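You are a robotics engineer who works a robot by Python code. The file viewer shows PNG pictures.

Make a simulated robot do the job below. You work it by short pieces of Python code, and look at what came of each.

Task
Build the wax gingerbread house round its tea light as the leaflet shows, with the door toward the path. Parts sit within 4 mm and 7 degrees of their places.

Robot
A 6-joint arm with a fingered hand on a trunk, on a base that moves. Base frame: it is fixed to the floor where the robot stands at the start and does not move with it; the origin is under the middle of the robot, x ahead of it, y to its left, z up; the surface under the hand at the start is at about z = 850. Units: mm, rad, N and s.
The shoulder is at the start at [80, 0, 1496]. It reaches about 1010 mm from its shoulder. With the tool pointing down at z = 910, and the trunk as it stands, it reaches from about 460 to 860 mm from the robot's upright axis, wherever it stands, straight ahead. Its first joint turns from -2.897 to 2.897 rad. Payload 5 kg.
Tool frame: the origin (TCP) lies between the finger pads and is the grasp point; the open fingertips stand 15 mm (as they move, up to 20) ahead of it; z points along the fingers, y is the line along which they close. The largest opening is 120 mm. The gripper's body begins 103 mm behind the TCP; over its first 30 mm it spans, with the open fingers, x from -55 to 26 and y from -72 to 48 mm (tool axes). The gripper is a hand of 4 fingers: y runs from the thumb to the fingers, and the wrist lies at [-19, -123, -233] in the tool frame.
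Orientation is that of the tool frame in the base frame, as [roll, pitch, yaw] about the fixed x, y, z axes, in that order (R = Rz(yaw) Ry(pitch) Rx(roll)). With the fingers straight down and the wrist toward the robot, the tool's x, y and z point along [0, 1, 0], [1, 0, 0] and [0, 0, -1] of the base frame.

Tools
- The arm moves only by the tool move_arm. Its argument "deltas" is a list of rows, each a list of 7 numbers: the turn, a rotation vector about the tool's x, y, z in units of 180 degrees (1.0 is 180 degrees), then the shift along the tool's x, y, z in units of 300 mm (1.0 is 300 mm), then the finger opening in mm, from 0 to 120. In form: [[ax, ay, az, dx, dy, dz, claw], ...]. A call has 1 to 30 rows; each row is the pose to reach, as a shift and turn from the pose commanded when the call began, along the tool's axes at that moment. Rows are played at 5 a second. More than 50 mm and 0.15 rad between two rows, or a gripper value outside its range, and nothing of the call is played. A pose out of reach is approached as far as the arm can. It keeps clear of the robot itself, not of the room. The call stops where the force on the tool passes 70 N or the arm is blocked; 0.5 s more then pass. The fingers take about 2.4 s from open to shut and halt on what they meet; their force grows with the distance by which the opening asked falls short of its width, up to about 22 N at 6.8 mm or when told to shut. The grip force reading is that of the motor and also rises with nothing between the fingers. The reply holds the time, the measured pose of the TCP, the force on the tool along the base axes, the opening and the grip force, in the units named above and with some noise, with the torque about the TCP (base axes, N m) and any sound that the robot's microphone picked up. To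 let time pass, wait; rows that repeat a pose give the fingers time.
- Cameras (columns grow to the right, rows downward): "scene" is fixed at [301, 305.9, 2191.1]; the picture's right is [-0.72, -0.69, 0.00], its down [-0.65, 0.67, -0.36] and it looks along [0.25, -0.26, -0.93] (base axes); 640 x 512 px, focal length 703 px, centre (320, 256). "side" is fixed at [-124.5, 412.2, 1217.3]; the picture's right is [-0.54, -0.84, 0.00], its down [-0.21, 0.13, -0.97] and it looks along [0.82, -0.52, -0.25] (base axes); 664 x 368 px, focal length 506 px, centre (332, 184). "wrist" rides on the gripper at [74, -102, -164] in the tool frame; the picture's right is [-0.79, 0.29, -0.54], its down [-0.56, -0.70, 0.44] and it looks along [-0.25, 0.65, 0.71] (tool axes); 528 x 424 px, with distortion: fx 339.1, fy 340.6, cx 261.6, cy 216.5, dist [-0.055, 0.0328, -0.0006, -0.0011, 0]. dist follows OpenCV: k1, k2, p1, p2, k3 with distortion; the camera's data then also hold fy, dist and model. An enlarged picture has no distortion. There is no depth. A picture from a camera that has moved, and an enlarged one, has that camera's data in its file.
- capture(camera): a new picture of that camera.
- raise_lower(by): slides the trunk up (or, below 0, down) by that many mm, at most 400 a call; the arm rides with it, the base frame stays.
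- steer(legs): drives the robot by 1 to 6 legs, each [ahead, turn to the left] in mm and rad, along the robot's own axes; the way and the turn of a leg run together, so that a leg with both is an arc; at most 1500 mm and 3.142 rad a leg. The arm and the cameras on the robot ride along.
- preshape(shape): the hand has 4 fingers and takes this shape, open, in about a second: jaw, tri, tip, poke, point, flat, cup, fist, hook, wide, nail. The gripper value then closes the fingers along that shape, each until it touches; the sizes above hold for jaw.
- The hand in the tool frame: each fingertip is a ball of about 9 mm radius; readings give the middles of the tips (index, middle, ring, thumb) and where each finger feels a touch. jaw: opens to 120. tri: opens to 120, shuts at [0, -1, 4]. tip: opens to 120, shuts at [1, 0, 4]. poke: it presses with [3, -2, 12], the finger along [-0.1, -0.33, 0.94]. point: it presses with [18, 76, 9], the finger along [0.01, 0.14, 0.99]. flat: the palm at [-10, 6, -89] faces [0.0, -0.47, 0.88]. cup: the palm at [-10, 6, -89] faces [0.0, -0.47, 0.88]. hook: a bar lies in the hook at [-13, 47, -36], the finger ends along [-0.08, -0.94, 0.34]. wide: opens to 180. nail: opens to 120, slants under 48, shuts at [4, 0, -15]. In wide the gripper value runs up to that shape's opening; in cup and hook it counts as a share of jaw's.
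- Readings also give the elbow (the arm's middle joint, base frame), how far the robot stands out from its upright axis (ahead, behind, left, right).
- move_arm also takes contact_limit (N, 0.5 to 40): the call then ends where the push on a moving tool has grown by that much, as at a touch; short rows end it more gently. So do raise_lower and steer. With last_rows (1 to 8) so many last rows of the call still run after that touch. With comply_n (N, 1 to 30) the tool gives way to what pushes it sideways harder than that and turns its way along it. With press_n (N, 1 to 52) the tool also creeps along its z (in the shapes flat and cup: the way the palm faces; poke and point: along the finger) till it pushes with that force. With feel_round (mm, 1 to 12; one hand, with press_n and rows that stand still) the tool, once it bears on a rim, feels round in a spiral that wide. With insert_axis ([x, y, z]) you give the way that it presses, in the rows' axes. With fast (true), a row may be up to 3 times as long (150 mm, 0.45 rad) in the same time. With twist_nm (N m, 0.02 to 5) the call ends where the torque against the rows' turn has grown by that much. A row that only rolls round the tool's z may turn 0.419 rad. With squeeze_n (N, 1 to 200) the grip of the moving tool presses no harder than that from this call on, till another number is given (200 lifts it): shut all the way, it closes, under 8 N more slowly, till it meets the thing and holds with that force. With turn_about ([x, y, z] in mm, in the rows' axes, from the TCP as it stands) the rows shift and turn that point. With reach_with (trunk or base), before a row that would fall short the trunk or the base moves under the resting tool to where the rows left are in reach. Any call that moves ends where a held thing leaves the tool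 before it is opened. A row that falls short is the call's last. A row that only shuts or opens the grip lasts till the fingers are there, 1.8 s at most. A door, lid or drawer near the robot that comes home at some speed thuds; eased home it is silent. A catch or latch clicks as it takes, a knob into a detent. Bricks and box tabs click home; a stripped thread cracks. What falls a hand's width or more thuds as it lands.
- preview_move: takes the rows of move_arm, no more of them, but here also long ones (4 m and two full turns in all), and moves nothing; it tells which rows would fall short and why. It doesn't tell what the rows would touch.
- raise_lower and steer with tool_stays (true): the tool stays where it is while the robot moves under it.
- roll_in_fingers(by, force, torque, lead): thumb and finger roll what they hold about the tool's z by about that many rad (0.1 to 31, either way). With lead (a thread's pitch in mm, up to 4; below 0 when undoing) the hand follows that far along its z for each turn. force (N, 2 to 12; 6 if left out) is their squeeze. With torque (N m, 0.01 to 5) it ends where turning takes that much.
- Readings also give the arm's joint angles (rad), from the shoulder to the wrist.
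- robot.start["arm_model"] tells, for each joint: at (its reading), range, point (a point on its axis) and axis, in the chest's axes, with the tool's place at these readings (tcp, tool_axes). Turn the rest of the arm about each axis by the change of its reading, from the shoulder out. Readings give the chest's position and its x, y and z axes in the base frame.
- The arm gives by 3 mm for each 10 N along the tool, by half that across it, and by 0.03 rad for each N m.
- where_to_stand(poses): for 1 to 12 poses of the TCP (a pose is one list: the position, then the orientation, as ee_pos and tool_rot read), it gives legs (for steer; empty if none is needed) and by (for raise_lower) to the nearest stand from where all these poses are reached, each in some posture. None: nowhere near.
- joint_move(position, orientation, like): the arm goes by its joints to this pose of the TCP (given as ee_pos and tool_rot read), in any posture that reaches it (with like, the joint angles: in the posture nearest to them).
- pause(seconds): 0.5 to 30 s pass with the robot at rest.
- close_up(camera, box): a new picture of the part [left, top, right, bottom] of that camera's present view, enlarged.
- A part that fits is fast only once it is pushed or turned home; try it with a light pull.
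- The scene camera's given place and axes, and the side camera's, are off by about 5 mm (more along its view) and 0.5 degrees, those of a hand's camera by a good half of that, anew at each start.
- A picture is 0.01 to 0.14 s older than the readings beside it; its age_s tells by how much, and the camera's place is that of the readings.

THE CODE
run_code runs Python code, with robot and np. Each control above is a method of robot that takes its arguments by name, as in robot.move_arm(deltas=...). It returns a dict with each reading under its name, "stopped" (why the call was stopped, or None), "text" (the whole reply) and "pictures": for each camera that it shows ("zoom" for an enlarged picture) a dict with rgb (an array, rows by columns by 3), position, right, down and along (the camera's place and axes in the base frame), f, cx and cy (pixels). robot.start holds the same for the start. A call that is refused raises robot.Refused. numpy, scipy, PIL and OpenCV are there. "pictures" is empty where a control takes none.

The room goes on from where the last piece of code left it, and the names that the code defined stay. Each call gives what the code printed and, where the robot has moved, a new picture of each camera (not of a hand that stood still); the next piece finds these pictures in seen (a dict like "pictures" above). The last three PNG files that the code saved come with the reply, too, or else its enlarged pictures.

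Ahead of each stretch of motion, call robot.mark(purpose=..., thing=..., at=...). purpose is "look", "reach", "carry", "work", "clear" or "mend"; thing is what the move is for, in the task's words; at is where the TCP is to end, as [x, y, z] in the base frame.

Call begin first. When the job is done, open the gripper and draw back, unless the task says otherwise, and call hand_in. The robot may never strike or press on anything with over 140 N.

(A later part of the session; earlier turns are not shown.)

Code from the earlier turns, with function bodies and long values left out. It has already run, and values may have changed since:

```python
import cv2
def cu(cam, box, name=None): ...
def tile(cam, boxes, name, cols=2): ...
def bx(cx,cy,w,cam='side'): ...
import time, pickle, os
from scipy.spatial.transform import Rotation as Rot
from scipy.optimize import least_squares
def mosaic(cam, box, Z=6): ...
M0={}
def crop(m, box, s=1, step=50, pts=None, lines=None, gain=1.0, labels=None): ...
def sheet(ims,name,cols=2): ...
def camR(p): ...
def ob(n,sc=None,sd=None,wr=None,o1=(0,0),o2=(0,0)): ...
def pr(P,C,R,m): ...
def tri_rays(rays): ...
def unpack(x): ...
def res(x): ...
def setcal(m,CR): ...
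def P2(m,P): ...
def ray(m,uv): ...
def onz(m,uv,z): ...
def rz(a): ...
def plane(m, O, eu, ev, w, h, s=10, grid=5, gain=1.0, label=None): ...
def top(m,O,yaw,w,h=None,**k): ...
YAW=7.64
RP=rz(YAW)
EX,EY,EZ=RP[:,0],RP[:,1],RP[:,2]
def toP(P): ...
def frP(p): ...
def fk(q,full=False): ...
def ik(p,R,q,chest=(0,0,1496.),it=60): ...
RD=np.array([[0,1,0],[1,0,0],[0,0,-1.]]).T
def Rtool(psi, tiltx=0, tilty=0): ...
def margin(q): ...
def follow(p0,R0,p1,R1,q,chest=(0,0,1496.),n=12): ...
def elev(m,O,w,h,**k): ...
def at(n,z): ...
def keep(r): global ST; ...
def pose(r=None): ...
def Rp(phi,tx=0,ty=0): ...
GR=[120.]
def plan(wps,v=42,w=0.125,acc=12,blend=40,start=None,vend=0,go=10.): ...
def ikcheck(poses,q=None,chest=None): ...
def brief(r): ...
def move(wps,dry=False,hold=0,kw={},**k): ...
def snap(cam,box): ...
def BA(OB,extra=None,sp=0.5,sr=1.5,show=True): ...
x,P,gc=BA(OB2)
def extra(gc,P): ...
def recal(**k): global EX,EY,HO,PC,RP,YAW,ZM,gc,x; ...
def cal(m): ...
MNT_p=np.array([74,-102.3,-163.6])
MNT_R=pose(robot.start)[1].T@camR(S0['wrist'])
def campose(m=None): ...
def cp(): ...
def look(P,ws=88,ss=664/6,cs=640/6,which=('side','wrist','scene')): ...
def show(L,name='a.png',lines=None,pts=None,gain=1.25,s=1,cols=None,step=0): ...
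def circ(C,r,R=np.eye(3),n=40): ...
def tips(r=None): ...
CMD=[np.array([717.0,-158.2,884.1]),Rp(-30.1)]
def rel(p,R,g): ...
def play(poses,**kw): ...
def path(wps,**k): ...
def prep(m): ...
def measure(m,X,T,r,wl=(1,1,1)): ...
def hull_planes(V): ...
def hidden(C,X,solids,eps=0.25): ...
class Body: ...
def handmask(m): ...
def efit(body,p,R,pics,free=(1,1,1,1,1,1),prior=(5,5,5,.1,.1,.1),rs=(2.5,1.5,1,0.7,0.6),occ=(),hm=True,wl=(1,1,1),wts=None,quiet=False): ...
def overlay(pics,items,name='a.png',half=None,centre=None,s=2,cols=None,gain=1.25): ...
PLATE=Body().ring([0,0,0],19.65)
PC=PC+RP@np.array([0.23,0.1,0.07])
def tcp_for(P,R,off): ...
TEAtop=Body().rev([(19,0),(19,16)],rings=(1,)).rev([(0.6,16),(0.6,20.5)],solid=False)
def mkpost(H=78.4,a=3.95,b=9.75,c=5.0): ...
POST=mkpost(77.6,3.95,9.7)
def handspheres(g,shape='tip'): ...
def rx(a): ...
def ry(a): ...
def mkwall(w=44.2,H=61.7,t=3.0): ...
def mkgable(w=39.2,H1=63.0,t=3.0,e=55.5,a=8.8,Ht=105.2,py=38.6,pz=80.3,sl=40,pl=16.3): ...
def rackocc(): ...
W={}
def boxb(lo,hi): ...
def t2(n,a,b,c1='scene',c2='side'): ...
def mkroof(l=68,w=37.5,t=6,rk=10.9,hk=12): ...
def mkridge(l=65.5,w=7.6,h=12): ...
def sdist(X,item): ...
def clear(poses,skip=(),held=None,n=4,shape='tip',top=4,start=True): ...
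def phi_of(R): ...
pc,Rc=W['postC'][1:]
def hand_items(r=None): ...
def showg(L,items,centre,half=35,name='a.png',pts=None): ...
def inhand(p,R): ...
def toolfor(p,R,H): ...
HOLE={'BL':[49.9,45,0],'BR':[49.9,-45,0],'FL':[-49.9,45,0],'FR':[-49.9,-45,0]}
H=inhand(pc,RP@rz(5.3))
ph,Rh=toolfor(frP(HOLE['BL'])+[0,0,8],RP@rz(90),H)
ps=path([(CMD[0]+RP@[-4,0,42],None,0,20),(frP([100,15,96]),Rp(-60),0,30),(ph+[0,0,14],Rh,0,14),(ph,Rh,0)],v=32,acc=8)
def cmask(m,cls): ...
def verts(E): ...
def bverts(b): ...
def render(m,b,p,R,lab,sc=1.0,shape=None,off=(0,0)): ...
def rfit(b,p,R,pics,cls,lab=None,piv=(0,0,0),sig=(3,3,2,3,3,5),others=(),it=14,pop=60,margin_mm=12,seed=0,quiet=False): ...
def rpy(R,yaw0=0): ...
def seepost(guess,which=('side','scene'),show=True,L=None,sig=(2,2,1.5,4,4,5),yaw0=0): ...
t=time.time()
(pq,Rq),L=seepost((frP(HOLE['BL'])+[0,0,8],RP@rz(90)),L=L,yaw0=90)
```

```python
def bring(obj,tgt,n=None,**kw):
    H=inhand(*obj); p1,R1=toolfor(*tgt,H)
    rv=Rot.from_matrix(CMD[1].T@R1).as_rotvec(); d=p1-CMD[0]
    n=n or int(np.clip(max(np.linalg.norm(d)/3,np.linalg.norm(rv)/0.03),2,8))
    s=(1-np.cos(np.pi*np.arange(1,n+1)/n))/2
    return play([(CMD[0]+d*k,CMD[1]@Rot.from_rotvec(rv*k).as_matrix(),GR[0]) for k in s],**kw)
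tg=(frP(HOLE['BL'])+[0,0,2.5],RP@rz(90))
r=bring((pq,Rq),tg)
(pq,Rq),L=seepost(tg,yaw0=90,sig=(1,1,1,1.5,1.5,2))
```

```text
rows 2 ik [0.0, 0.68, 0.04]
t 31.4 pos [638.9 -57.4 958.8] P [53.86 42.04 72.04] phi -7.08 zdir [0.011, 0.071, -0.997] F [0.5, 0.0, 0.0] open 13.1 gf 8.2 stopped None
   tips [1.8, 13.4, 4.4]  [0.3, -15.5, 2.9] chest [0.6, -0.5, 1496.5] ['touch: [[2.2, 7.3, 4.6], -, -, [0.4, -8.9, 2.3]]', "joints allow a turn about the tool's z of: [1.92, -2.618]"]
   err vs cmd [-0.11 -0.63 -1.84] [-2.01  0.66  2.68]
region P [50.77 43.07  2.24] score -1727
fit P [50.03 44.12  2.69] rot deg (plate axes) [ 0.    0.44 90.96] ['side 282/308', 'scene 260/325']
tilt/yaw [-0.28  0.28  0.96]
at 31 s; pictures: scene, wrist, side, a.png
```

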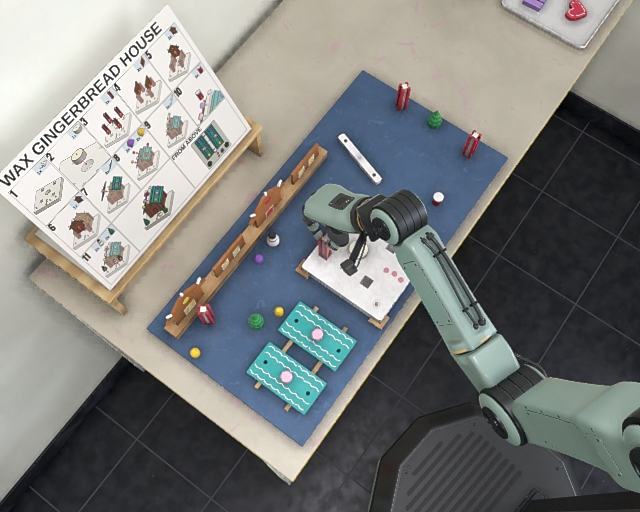

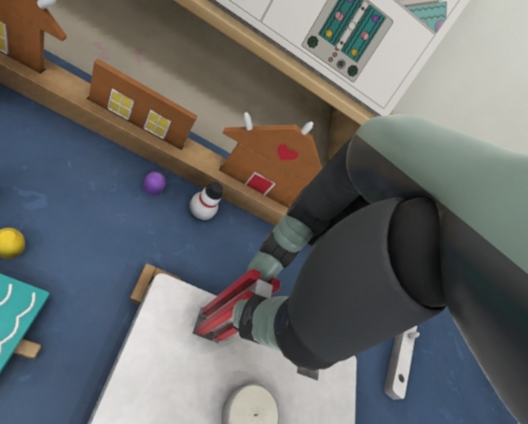

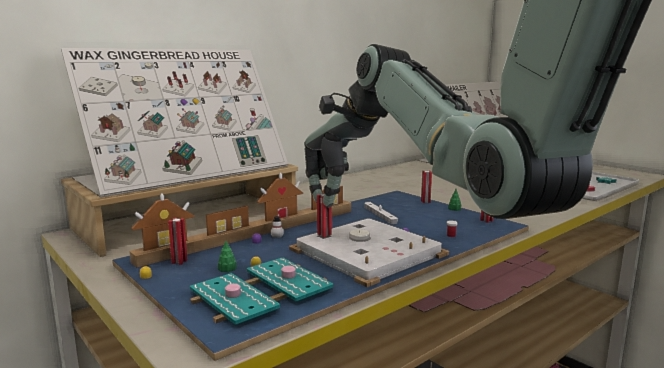

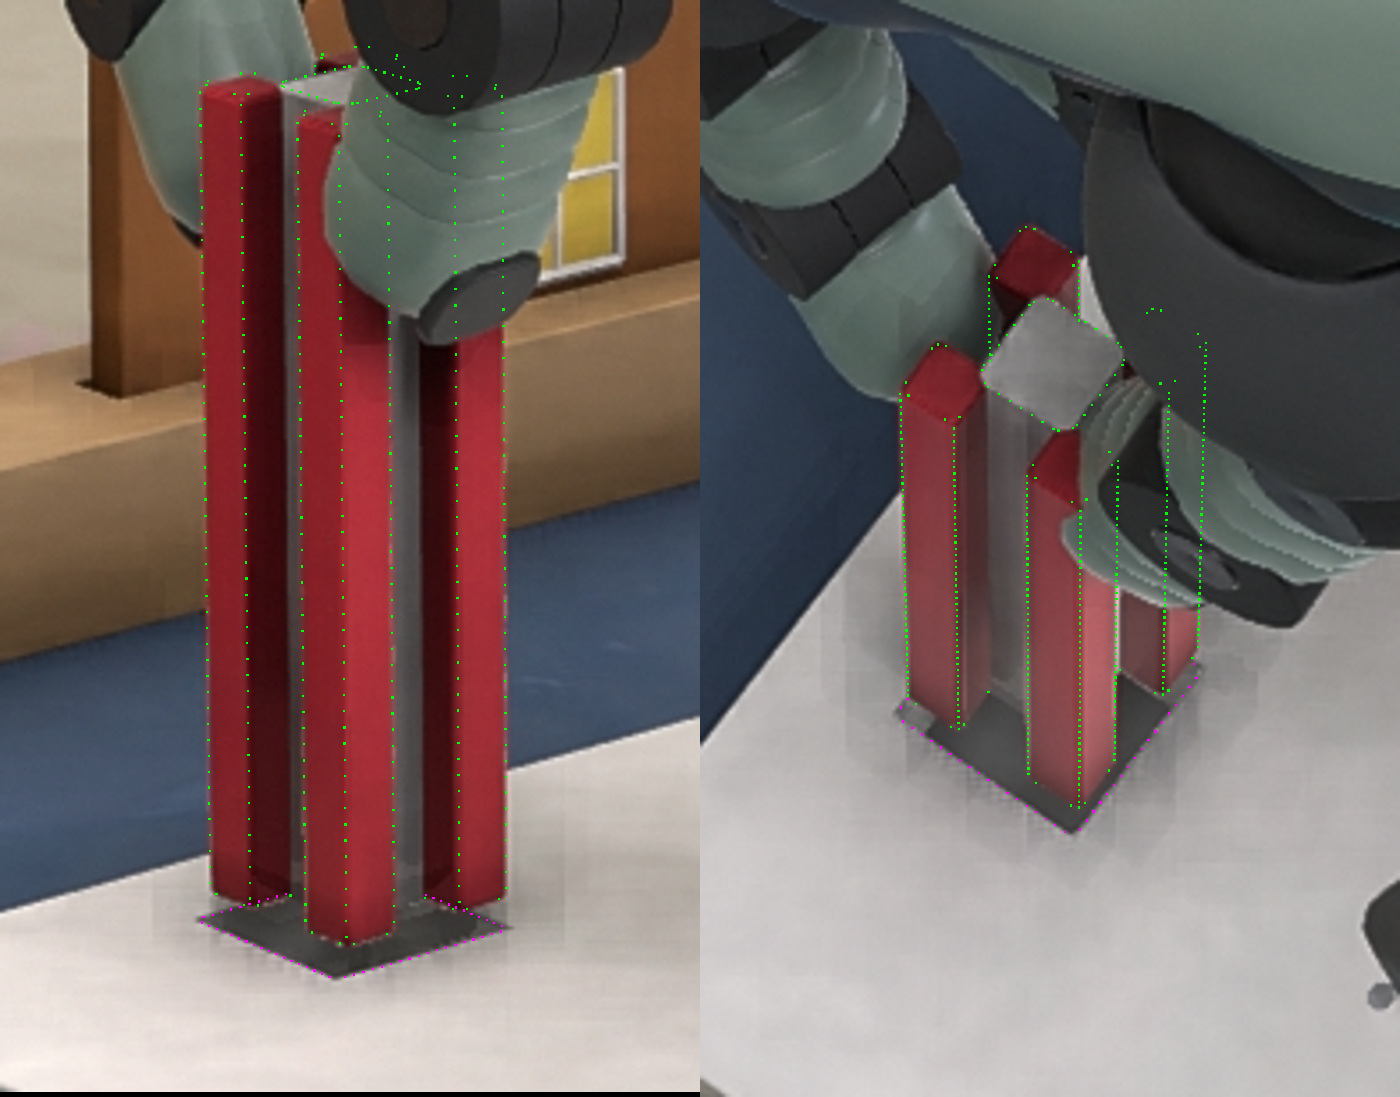

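```python
def insert(obj,tgt,zs,axis=None,limit=3,**kw):
    # tgt: pose of the part at depth 0; zs: offsets along axis (up is +)
    H=inhand(*obj); axis=EZ if axis is None else axis
    ps=[(*toolfor(tgt[0]+axis*z,tgt[1],H),GR[0]) for z in zs]
    c0=[CMD[0].copy(),CMD[1]]
    r=play(ps,contact_limit=limit,**kw)
    if r['stopped']:
        d=(pose(r)[0]-ps[-1][0])@axis; d=max(0,d)
        CMD[:]=[ps[-1][0]+axis*d,ps[-1][1]]; print('   stopped',round(d,1),'short of the last row')
    return r
r=insert((pq,Rq),(frP(HOLE['BL']),RP@rz(90)),[1.8,0.8,-0.4,-1.8,-4,-7,-10,-12.5,-14.3,-15.6,-16.8])
(pq,Rq),L=seepost((frP(HOLE['BL'])+[0,0,-15.5],RP@rz(90)),yaw0=90,sig=(1,1,3,1.5,1.5,2))
```

```text
rows 11 ik [0.0, 0.7, 0.02]
t 33.8 pos [637.9 -56.6 940.6] P [52.97 42.97 53.84] phi -8.02 zdir [0.019, 0.074, -0.997] F [-0.6, 0.1, 0.7] open 13.1 gf 7.6 stopped None
   tips [1.8, 13.4, 4.4]  [0.3, -15.5, 2.9] chest [-0.0, -0.1, 1496.5] ['touch: [[0.1, 7.4, 3.7], -, -, [-0.1, -9.3, 2.0]]', "joints allow a turn about the tool's z of: [2.094, -2.269]"]
   err vs cmd [-0.54 -0.22 -0.56] [-3.52 -1.03  3.06]
region P [50.7 44.3 -0.3] score -1237
fit P [49.92 45.56 -0.14] rot deg (plate axes) [ 0.32  0.12 89.77] ['side 205/244', 'scene 182/278']
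tilt/yaw [ 0.12  0.28 -0.23]
at 34 s; pictures: scene, wrist, side, a.png
```

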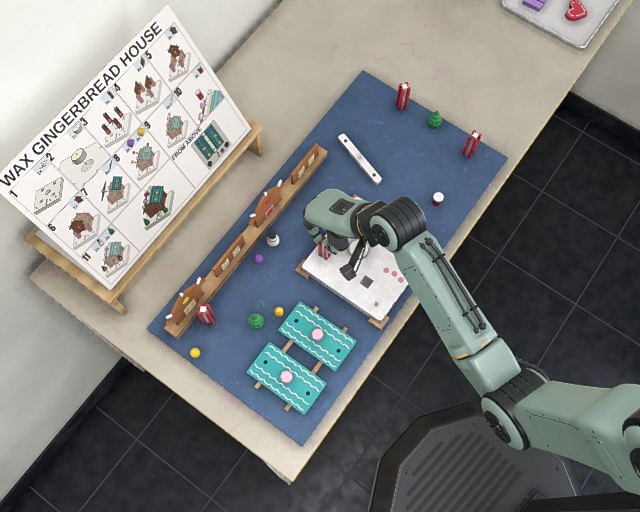

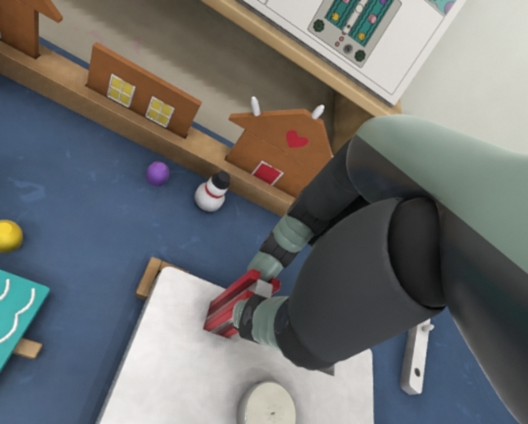

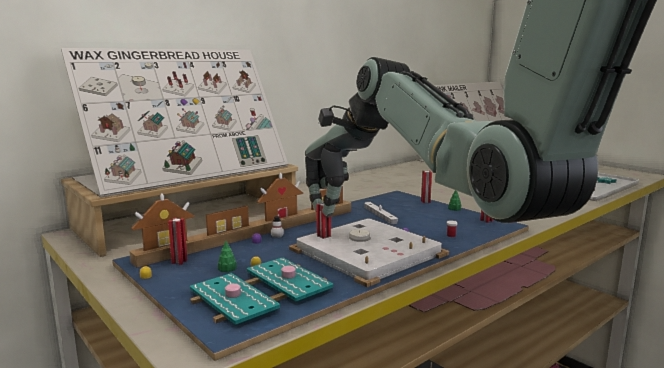

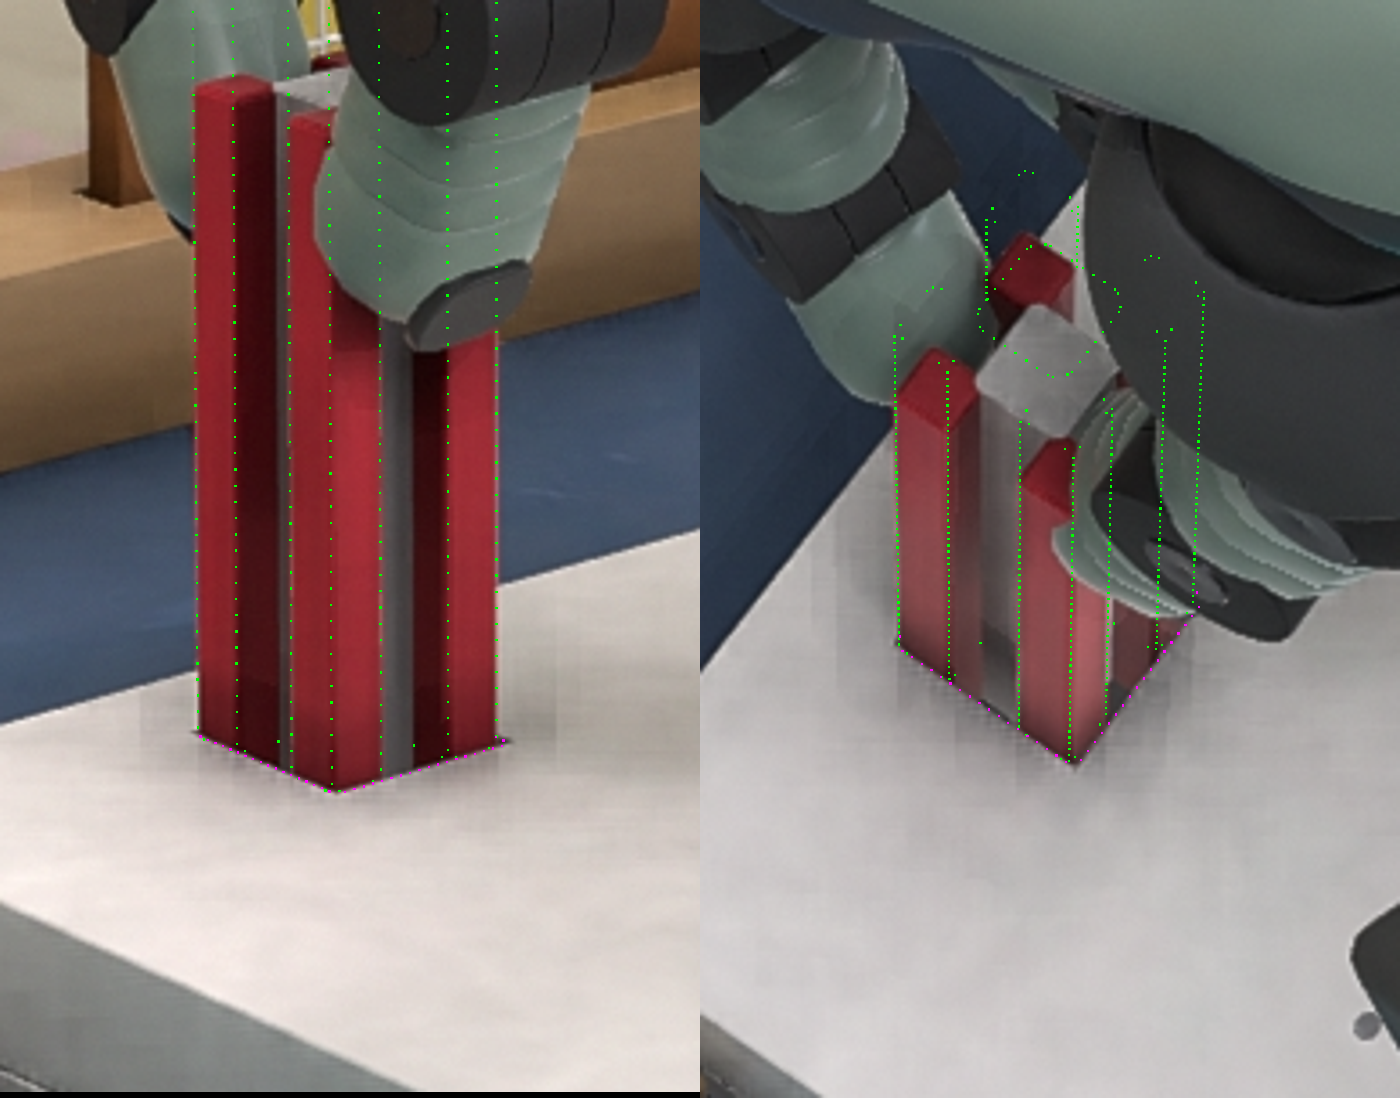

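```python
def mkseat(H=61.7):
    B=Body(); a,b,c=3.95,9.7,5
    for sx in (1,-1):
        for sy in (1,-1):
            V=[[sx*u,sy*v,H] for u,v in ((a,a),(a,b),(b,b),(b,a))]
            B.prism(V,np.array([0,0,-H]),edges=False); B.poly(V,step=1,trim=.9)
            for v in V: B.seg(v,[v[0],v[1],1.5],1.5)
    B.box([-c,-c,0],[c,c,H],edges=False); B.poly([[c,c,H],[c,-c,H],[-c,-c,H],[-c,c,H]],trim=1.5)
    return B
SEAT=mkseat()
pq,Rq=efit(SEAT,frP([49.9,45.4,0]),RP,[L['side'],L['scene']],wl=(0.5,1.5,1),rs=(1.5,1,.6))
W['postBL']=[SEAT,pq,Rq]
PLO=Body(); PLO.X=list(PLATE.X); PLO.T=list(PLATE.T)
top(M0['scene'],PC,YAW,10,10)
for a,b in [((72.7,-88),(72.7,88)),((-116.6,-88),(-116.6,88)),((-110,94.7),(66,94.7)),((-110,-94.7),(66,-94.7))]: PLO.seg([*a,0],[*b,0],2)
print('outline check'); efit(PLO,PC,RP,[M0['scene'],M0['side']],hm=False,rs=(1,.6))
def wristpose(items,m=None,prior=(1.2,4e-3),rs=(2,1.2,.8),name=None):
    m=m or cal(snap('wrist',[0,60,400,381])); C0,R0=m['C'].copy(),m['R'].copy()
    for rmm in rs:
        XX=[];TT=[]
        for j,(b,p,R) in enumerate(items):
            X,T=b.samples((m['C']-p)@R); X=X@R.T+p; T=T@R.T
            v=((X-m['C'])@m['R'])[:,2]>50; X,T=X[v],T[v]
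            for k2,(b2,p2,R2) in W.items():
                if k2 not in('plate','mat') and b2 is not b and len(X): v=~hidden((m['C']-p2)@R2,(X-p2)@R2,b2.solids); X,T=X[v],T[v]
            XX.append(X);TT.append(T)
        X,T=np.vstack(XX),np.vstack(TT); u=P2(m,X); Hh,Ww=m['rgb'].shape[:2]
        v=(u[:,0]>4)&(u[:,0]<Ww-4)&(u[:,1]>4)&(u[:,1]<Hh-4); X,T,u=X[v],T[v],u[v].astype(int)
        v=~handmask(m)[u[:,1],u[:,0]]; X,T=X[v],T[v]
        k=m['f']/230; q,n,w=measure(m,X,T,max(1.6,rmm*k))
        def ap(y): return C0+y[:3],Rot.from_rotvec(y[3:]/200).as_matrix()@R0
        def rr(y): return np.r_[0.5*np.sum((pr(X,*ap(y),m)-q)*n,1)*w/k,0.3*y[:3]/prior[0],0.3*y[3:]/200/prior[1]]
        s=least_squares(rr,np.r_[m['C']-C0,200*Rot.from_matrix(m['R']@R0.T).as_rotvec()],loss='cauchy',f_scale=0.15); m['C'],m['R']=ap(s.x)
    e=np.sum((P2(m,X)-q)*n,1)/k
    Rt=m['R']@MC_R.T; pt=m['C']-Rt@MC_p
    print('wrist fit',int(((np.abs(e)<.4)&(w>.2)).sum()),'/',len(X),'tool P',toP(pt),'vs CMD',(pt-CMD[0])@RP,'rot',1000*Rot.from_matrix(Rt@CMD[1].T).as_rotvec()@RP,'vs read',(pt-pose()[0])@RP,'vs given',(pt-campose(m)[0])@RP)
    if name: overlay([m],items,name,s=2)
    return pt,Rt,m
MC_R=MNT_R@Rot.from_rotvec(x[15:18]/1000).as_matrix(); MC_p=MNT_p+MNT_R@x[12:15]
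pt,Rt,m=wristpose([(PLO,PC,RP),W['pM'],W['snow'],W['gF'],W['wL'],W['postBL']],name='a.png')
gp=pq+Rq@[0,0,61.7-11]
print('grip point in true tool frame',(gp-pt)@Rt,'in CMD frame',(gp-CMD[0])@CMD[1],'rot',np.degrees(Rot.from_matrix(Rt.T@Rq@RD).as_rotvec()))
```

```text
fit P [49.93 45.57  0.21] rot deg (plate axes) [0.37 0.58 0.14] ['side 202/230', 'scene 193/237']
outline check
fit P [-0.02  0.03  0.03] rot deg (plate axes) [-0.05 -0.09  0.03] ['scene 751/759', 'side 748/759']
wrist fit 713 / 901 tool P [54.19 42.81 54.35] vs CMD [ 0.65 -0.31 -0.04] rot [-3.43 -0.93  4.63] vs read [ 1.22 -0.16  0.51] vs given [ 0.96 -0.23  1.1 ]
grip point in true tool frame [ 1.64 -4.09  3.55] in CMD frame [ 1.39 -3.41  3.59] rot [ 1.42 -4.   -8.02]
at 34 s; pictures: a.png
```

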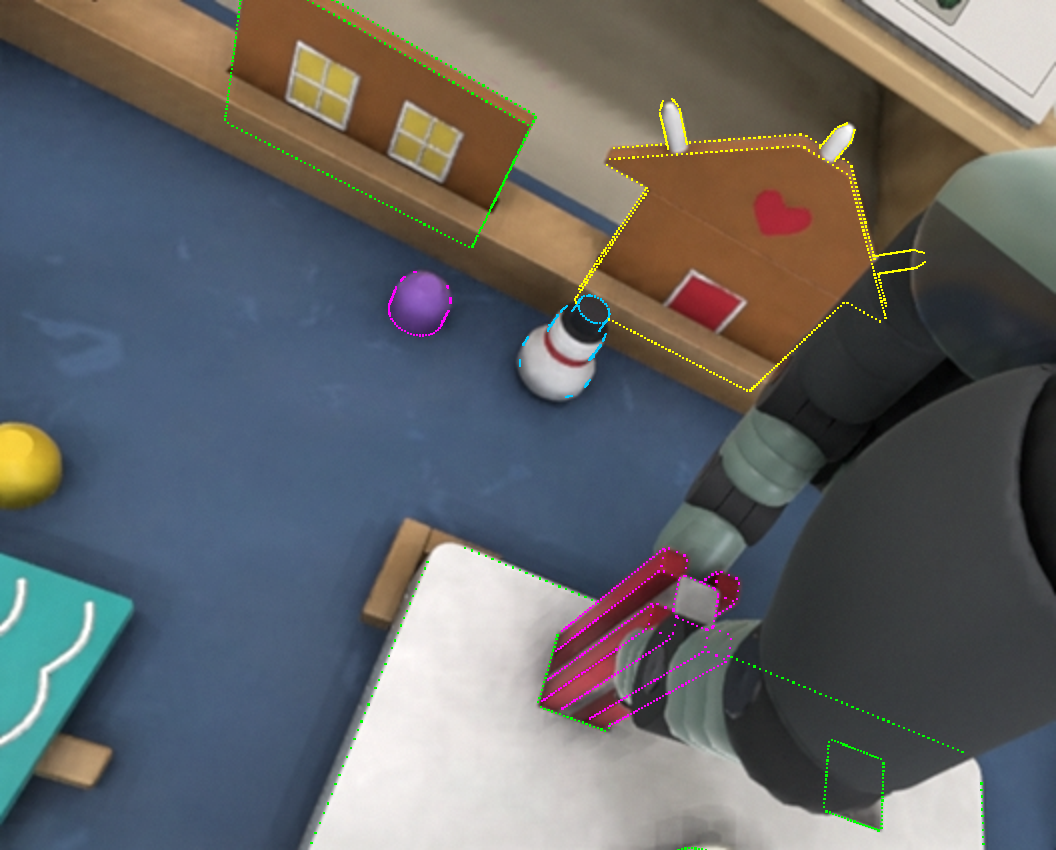

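```python
PIN=np.array([1.5,-3.0,4.0]); DY=-7
def trunk(by):
    r=keep(robot.raise_lower(by=by)); CMD[0]=CMD[0]+[0,0,by]; brief(r); print('   err vs cmd',pose()[0]-CMD[0]); return r
robot.mark(purpose='clear',thing='corner post',at=[float(a) for a in CMD[0]+[0,0,40]])
r=play([(CMD[0],CMD[1],22),(CMD[0]+[0,0,1],CMD[1],32)])
pc,Rc=W['postA'][1:]; Rg=Rp(phi_of(Rc)+DY); g=tcp_for(pc+[0,0,77.6-11],Rg,PIN)
ps=path([(CMD[0]+[0,0,45],None,34,22),(g+[0,0,82],Rg,36)])
clear(ps); print(len(ps),ikcheck(ps)[:3])
robot.mark(purpose='reach',thing='corner post',at=[float(a) for a in g])
r=play(ps)
r=trunk(-60)
pt,Rt,m=wristpose([W['postA'],W['ridge'],W['treeR']],name='a.png')
L=look(frP([30,25,30]),ss=130,which=('side','scene'))
efit(SEAT,*W['postBL'][1:],[L['side'],L['scene']],wl=(0.5,1.5,1),rs=(1.5,1,.6))
efit(TEAtop,frP([0.6,0,-5.6]),RP,[L['scene'],L['side']],free=(1,1,1,1,1,0),rs=(1,.7,.5))
show(L,'b.png')
```

```text
rows 2 ik [0.0, 0.75, 0.0]
t 35.5 pos [638.8 -57.5 940.5] P [53.74 41.95 53.74] phi -8.02 zdir [0.019, 0.074, -0.997] F [-0.2, 0.4, 0.6] open 35.2 gf 0.1 stopped None
   tips [1.0, 25.1, 4.5]  [-0.2, -30.4, 4.5] chest [-0.1, 0.0, 1496.5] ["joints allow a turn about the tool's z of: [2.094, -2.443]"]
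   err vs cmd [ 0.36 -1.12 -1.66] [-3.52 -1.03  3.06]
clear [('postBL', 4.4), ('tea', 32.6), ('plate', 43.6), ('postA', 54.3)]
15 (np.float64(0.0), np.float64(0.63), np.float64(0.13))
rows 15 ik [0.0, 0.63, 0.13]
t 38.9 pos [ 759.3 -428.3 1016.6] P [ 122.65 -341.8   129.84] phi -44.14 zdir [0.003, 0.005, -1.0] F [0.4, -1.2, 0.2] open 37.3 gf 0.1 stopped None
   tips [1.6, 27.5, 5.3]  [0.2, -27.2, 3.7] chest [0.3, -0.3, 1496.5] ["joints allow a turn about the tool's z of: [0.698, -0.524]"]
   err vs cmd [-0.52 -0.09 -0.8 ] [ 5.78 -2.27  1.24]
t 40.2 pos [ 758.8 -427.3  956.8] P [ 122.3  -340.74   70.04] phi -44.14 zdir [0.005, 0.004, -1.0] F [-0.1, -0.3, -0.9] open 37.3 gf 0.1 stopped None
   tips [1.6, 27.5, 5.3]  [0.2, -27.2, 3.7] chest [0.5, -0.0, 1437.6] []
   err vs cmd [-1.02  0.91 -0.6 ]
wrist fit 343 / 392 tool P [ 120.75 -340.76   71.38] vs CMD [-2.44  1.02  0.74] rot [ 0.1  -3.77 -8.53] vs read [-1.55 -0.02  1.34] vs given [-0.77  2.64  1.53]
fit P [49.82 45.06  0.3 ] rot deg (plate axes) [0.14 0.2  0.22] ['side 309/344', 'scene 309/369']
fit P [ 0.62  0.37 -5.88] rot deg (plate axes) [ 0.81  0.95 -0.  ] ['scene 132/175', 'side 148/175']
at 40 s; pictures: scene, wrist, side, a.png, b.png
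```

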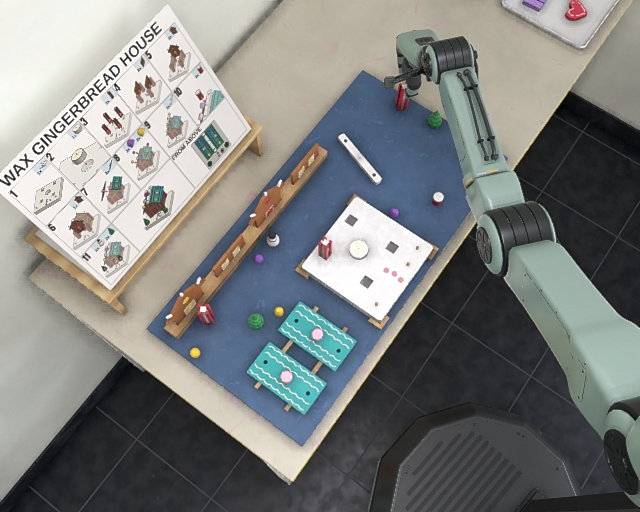

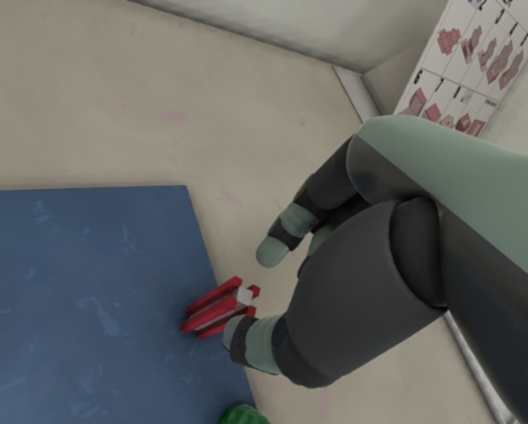

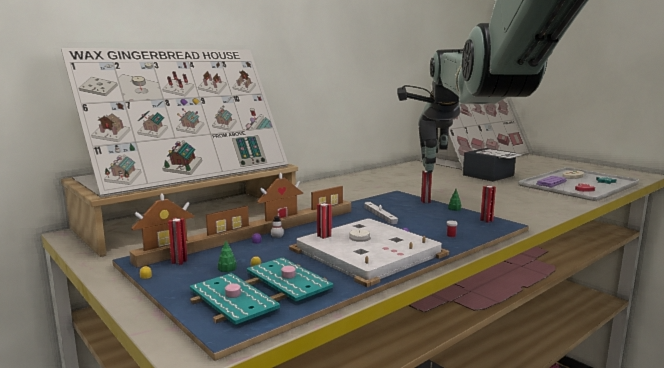

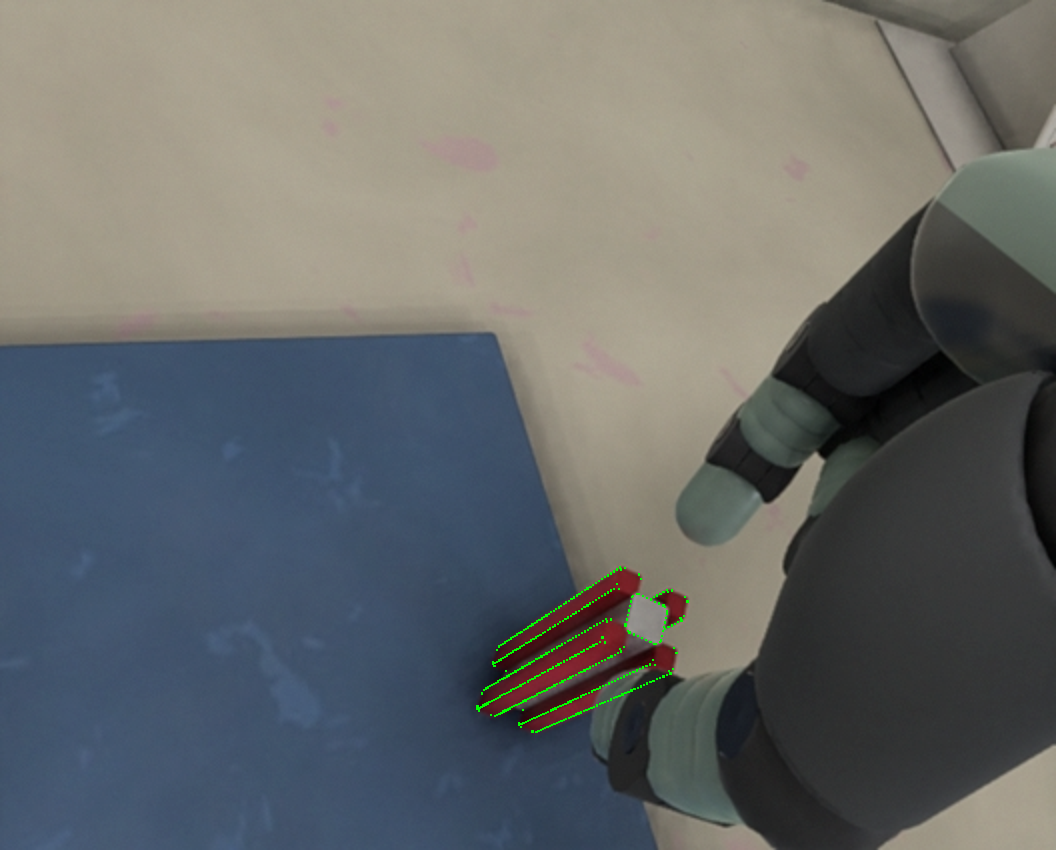

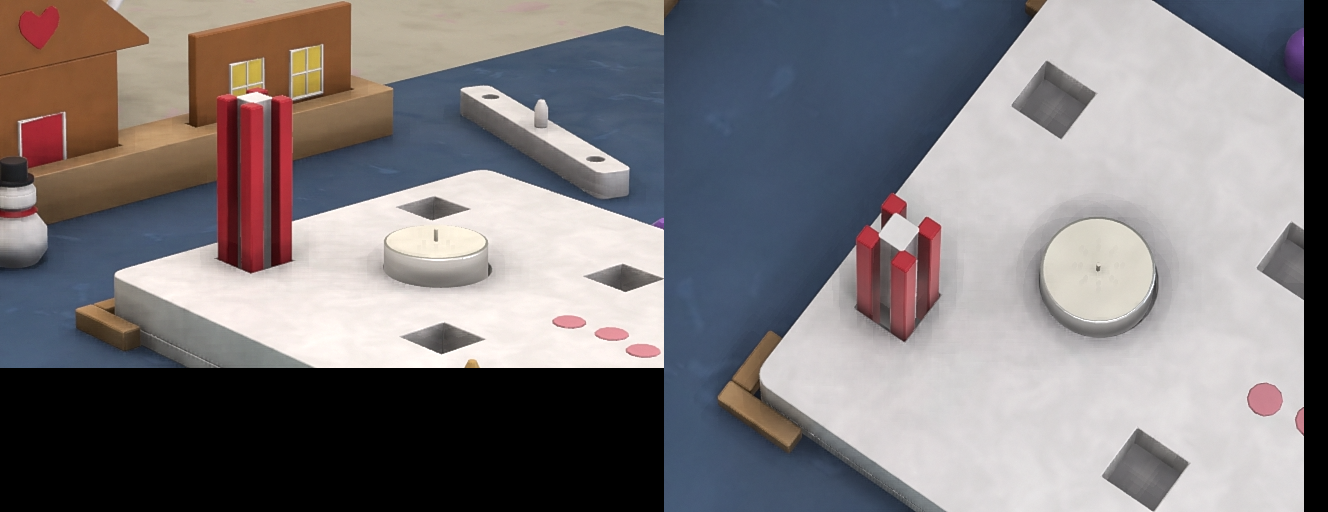

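```python
g2=g+RP@np.array([1.9,-1.0,0])
r=play(path([(g2+[0,0,11],Rg,33),(g2,Rg,30)],v=14,acc=6))
pt,Rt,m=wristpose([W['postA']]); print('post grip point in tool',(pc+[0,0,66.6]-pt)@Rt)
L=look(pc+[0,0,70],ws=130,which=('side','wrist'))
showg(L,[W['postA']],pc+[0,0,70],half=30)
```

```text
rows 5 ik [0.0, 0.62, 0.04]
t 41.7 pos [ 760.2 -429.5  934. ] P [ 123.38 -343.11   47.24] phi -44.14 zdir [0.005, 0.004, -1.0] F [0.8, 0.2, -0.4] open 29.8 gf 0.1 stopped None
   tips [0.4, 23.9, 4.8]  [-0.2, -24.4, 4.4] chest [0.7, -0.1, 1437.6] ["joints allow a turn about the tool's z of: [0.524, -0.349]"]
   err vs cmd [-1.64 -0.56 -1.4 ] [ 4.48 -4.03  1.24]
wrist fit 306 / 360 tool P [ 121.51 -341.58   48.25] vs CMD [-3.57  1.2  -0.39] rot [  0.38  -3.   -10.25] vs read [-1.88  1.53  1.01] vs given [0.16 1.94 1.3 ]
post grip point in tool [ 2.5  -1.7   3.61]
at 42 s; pictures: scene, wrist, side, a.png
```

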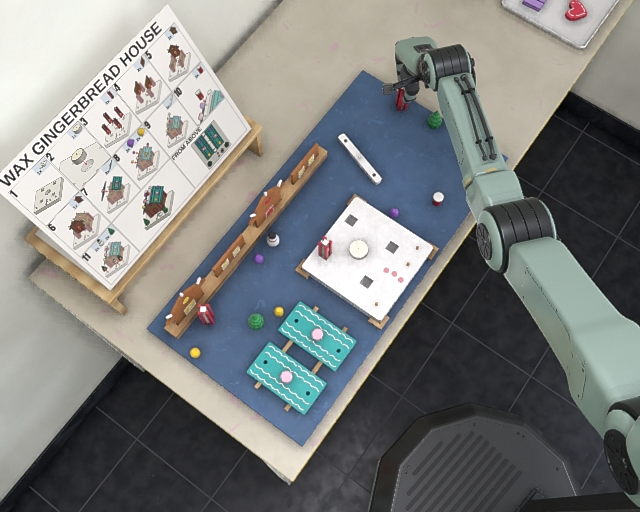

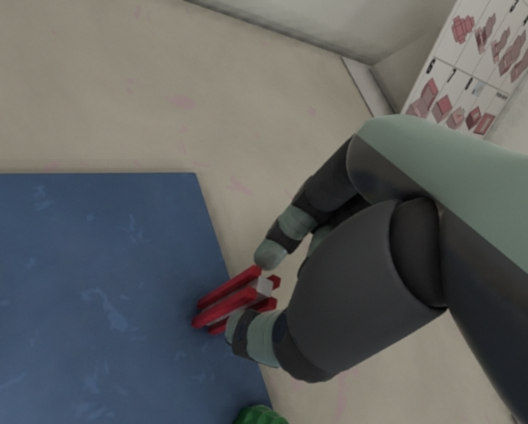

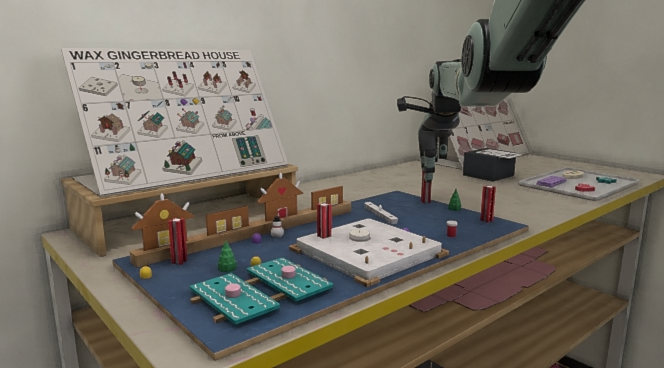

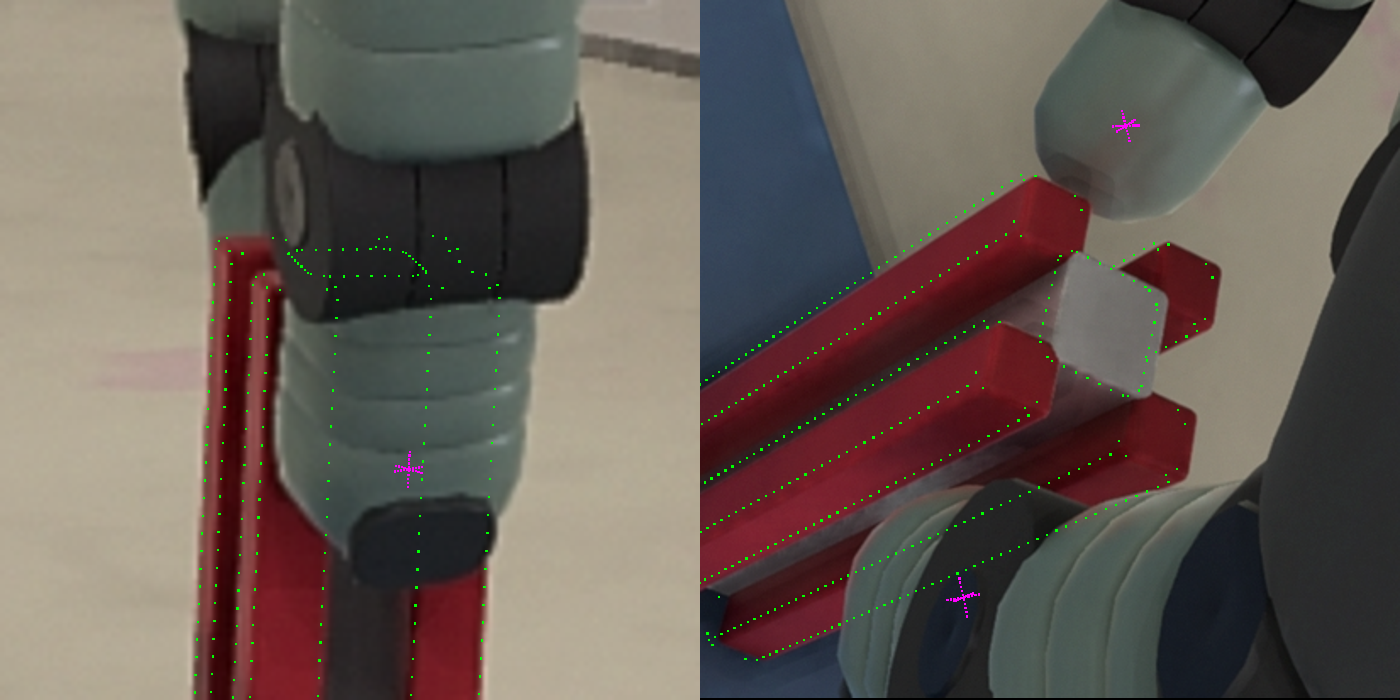

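```python
p=CMD[0]+CMD[1]@np.array([0.9,0.9,0])
r=play([(p,CMD[1],26),(p,CMD[1],0),(p,CMD[1],0)],squeeze_n=8)
assert 10<r['opening']<22 and r['grasp_force']>3
H=(PIN+[0,-0.5,66.6],Rp(DY-0.5).T@RP)
def carry_post(name,hole,via,v=36):
    global ph,Rh
    ph,Rh=toolfor(frP(HOLE[hole])+[0,0,9],RP,H); W.pop(name,None)
    ps=path(via+[(ph+[0,0,16],Rh,0,16),(ph,Rh,0)],v=v,acc=9)
    clear(ps,held=(POST,*H,19),top=5)
    robot.mark(purpose='carry',thing='corner post',at=[float(a) for a in ph-[0,0,25]])
    return play(ps)
r=carry_post('postA','BR',[(CMD[0]+[0,0,52],None,0,28)])
(pq,Rq),L=seepost((frP(HOLE['BR'])+[0,0,9],RP))
```

```text
rows 3 ik [0.0, 0.61, 0.02]
t 43.2 pos [ 760.8 -429.3  933.7] P [ 124.   -342.99   46.94] phi -44.14 zdir [0.005, 0.004, -1.0] F [0.7, 0.5, -0.2] open 17.8 gf 4.6 stopped None
   tips [2.5, 15.7, 4.4]  [0.5, -15.0, 3.2] chest [0.8, -0.2, 1437.5] ['mean force: [0.31, 0.01, 0.34]', 'touch: [[1.1, 9.0, 2.6], -, -, [-0.5, -6.7, 2.6]]', "joints allow a turn about the tool's z of: [0.524, -0.349]"]
   err vs cmd [-2.3  -0.55 -1.7 ] [ 4.48 -4.03  1.24]
clear [('held-mat', 1.2), ('held-plate', 9.0), ('held-ridge', 30.0), ('held-tea', 33.9), ('held-treeR', 54.5)]
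rows 15 ik [0.0, 0.5, 0.18]
t 46.5 pos [ 649.8 -145.7  964.7] P [ 52.64 -46.92  77.94] phi -7.18 zdir [-0.004, 0.003, -1.0] F [0.7, 0.5, 0.5] open 15.3 gf 4.3 stopped None
   tips [1.9, 15.9, 5.4]  [0.5, -15.0, 3.2] chest [1.0, -0.2, 1437.6] ['touch: [[1.0, 8.8, 4.5], -, -, [-0.2, -7.0, 1.9]]', "joints allow a turn about the tool's z of: [1.745, -1.571]"]
   err vs cmd [-0.53 -0.05 -1.66] [1.96 4.61 5.58]
region P [ 45.79 -53.47  11.7 ] score -1705
fit P [ 45.61 -52.95  11.72] rot deg (plate axes) [-5.45  5.05  1.55] ['side 305/319', 'scene 219/293']
tilt/yaw [-5.45  5.05  1.55]
at 47 s; pictures: scene, wrist, side, a.png
```

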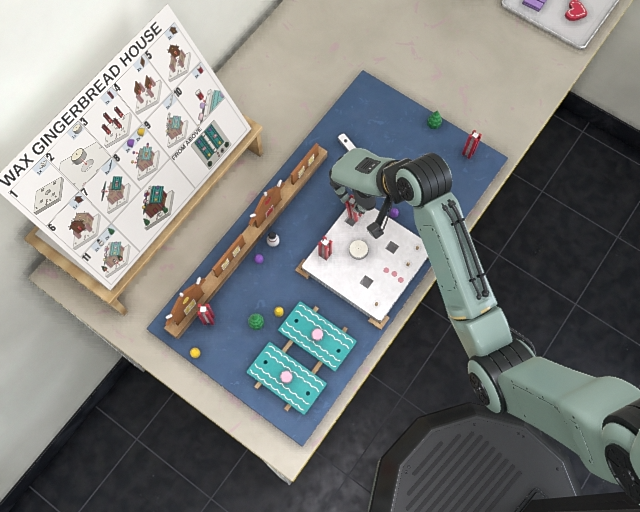

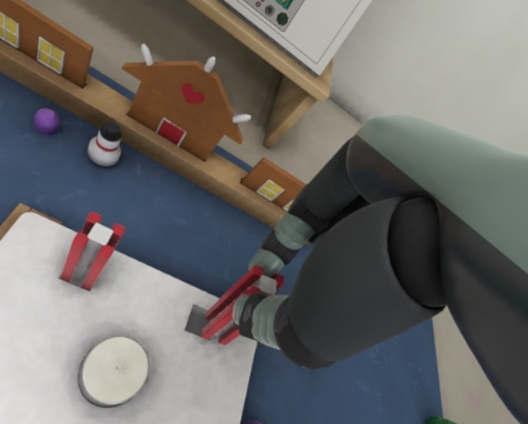

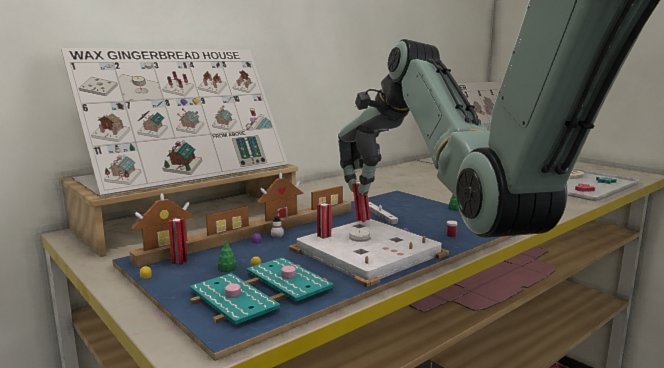

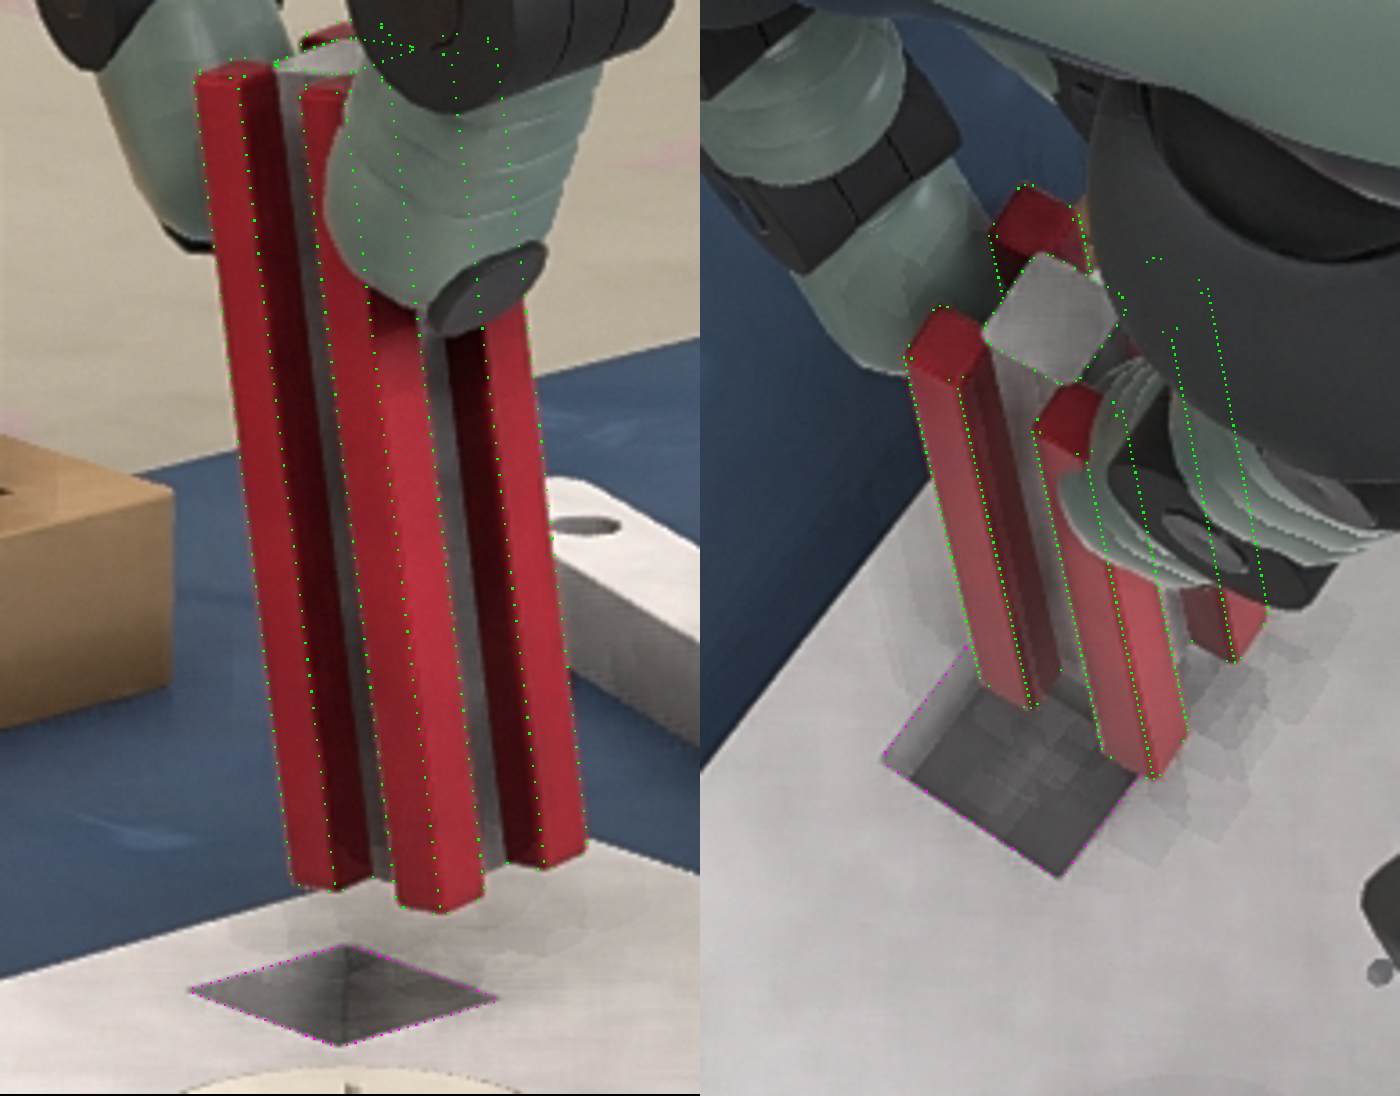

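```python
tg=(frP(HOLE['BR'])+[0,0,2.8],RP)
r=bring((pq,Rq),tg)
(pq,Rq),L=seepost(tg,sig=(1,1,1,1.5,1.5,2))
```

```text
rows 4 ik [0.0, 0.54, 0.04]
t 47.7 pos [ 645.8 -144.4  956.9] P [ 48.85 -45.09  70.14] phi -9.46 zdir [0.086, 0.1, -0.991] F [-0.1, 0.0, -0.4] open 15.3 gf 3.9 stopped None
   tips [1.9, 15.9, 5.4]  [0.5, -15.0, 3.2] chest [0.6, -0.0, 1437.6] ['touch: [[1.2, 9.1, 4.0], -, -, [0.1, -7.5, 2.5]]', "joints allow a turn about the tool's z of: [1.745, -1.745]"]
   err vs cmd [-2.71  0.15 -1.2 ] [ 6.44  4.02 -2.74]
region P [ 49.49 -44.8    1.9 ] score -1789
fit P [ 48.77 -44.4    2.33] rot deg (plate axes) [0.03 0.18 0.26] ['side 285/313', 'scene 284/340']
tilt/yaw [0.03 0.18 0.26]
at 48 s; pictures: scene, wrist, side, a.png
```

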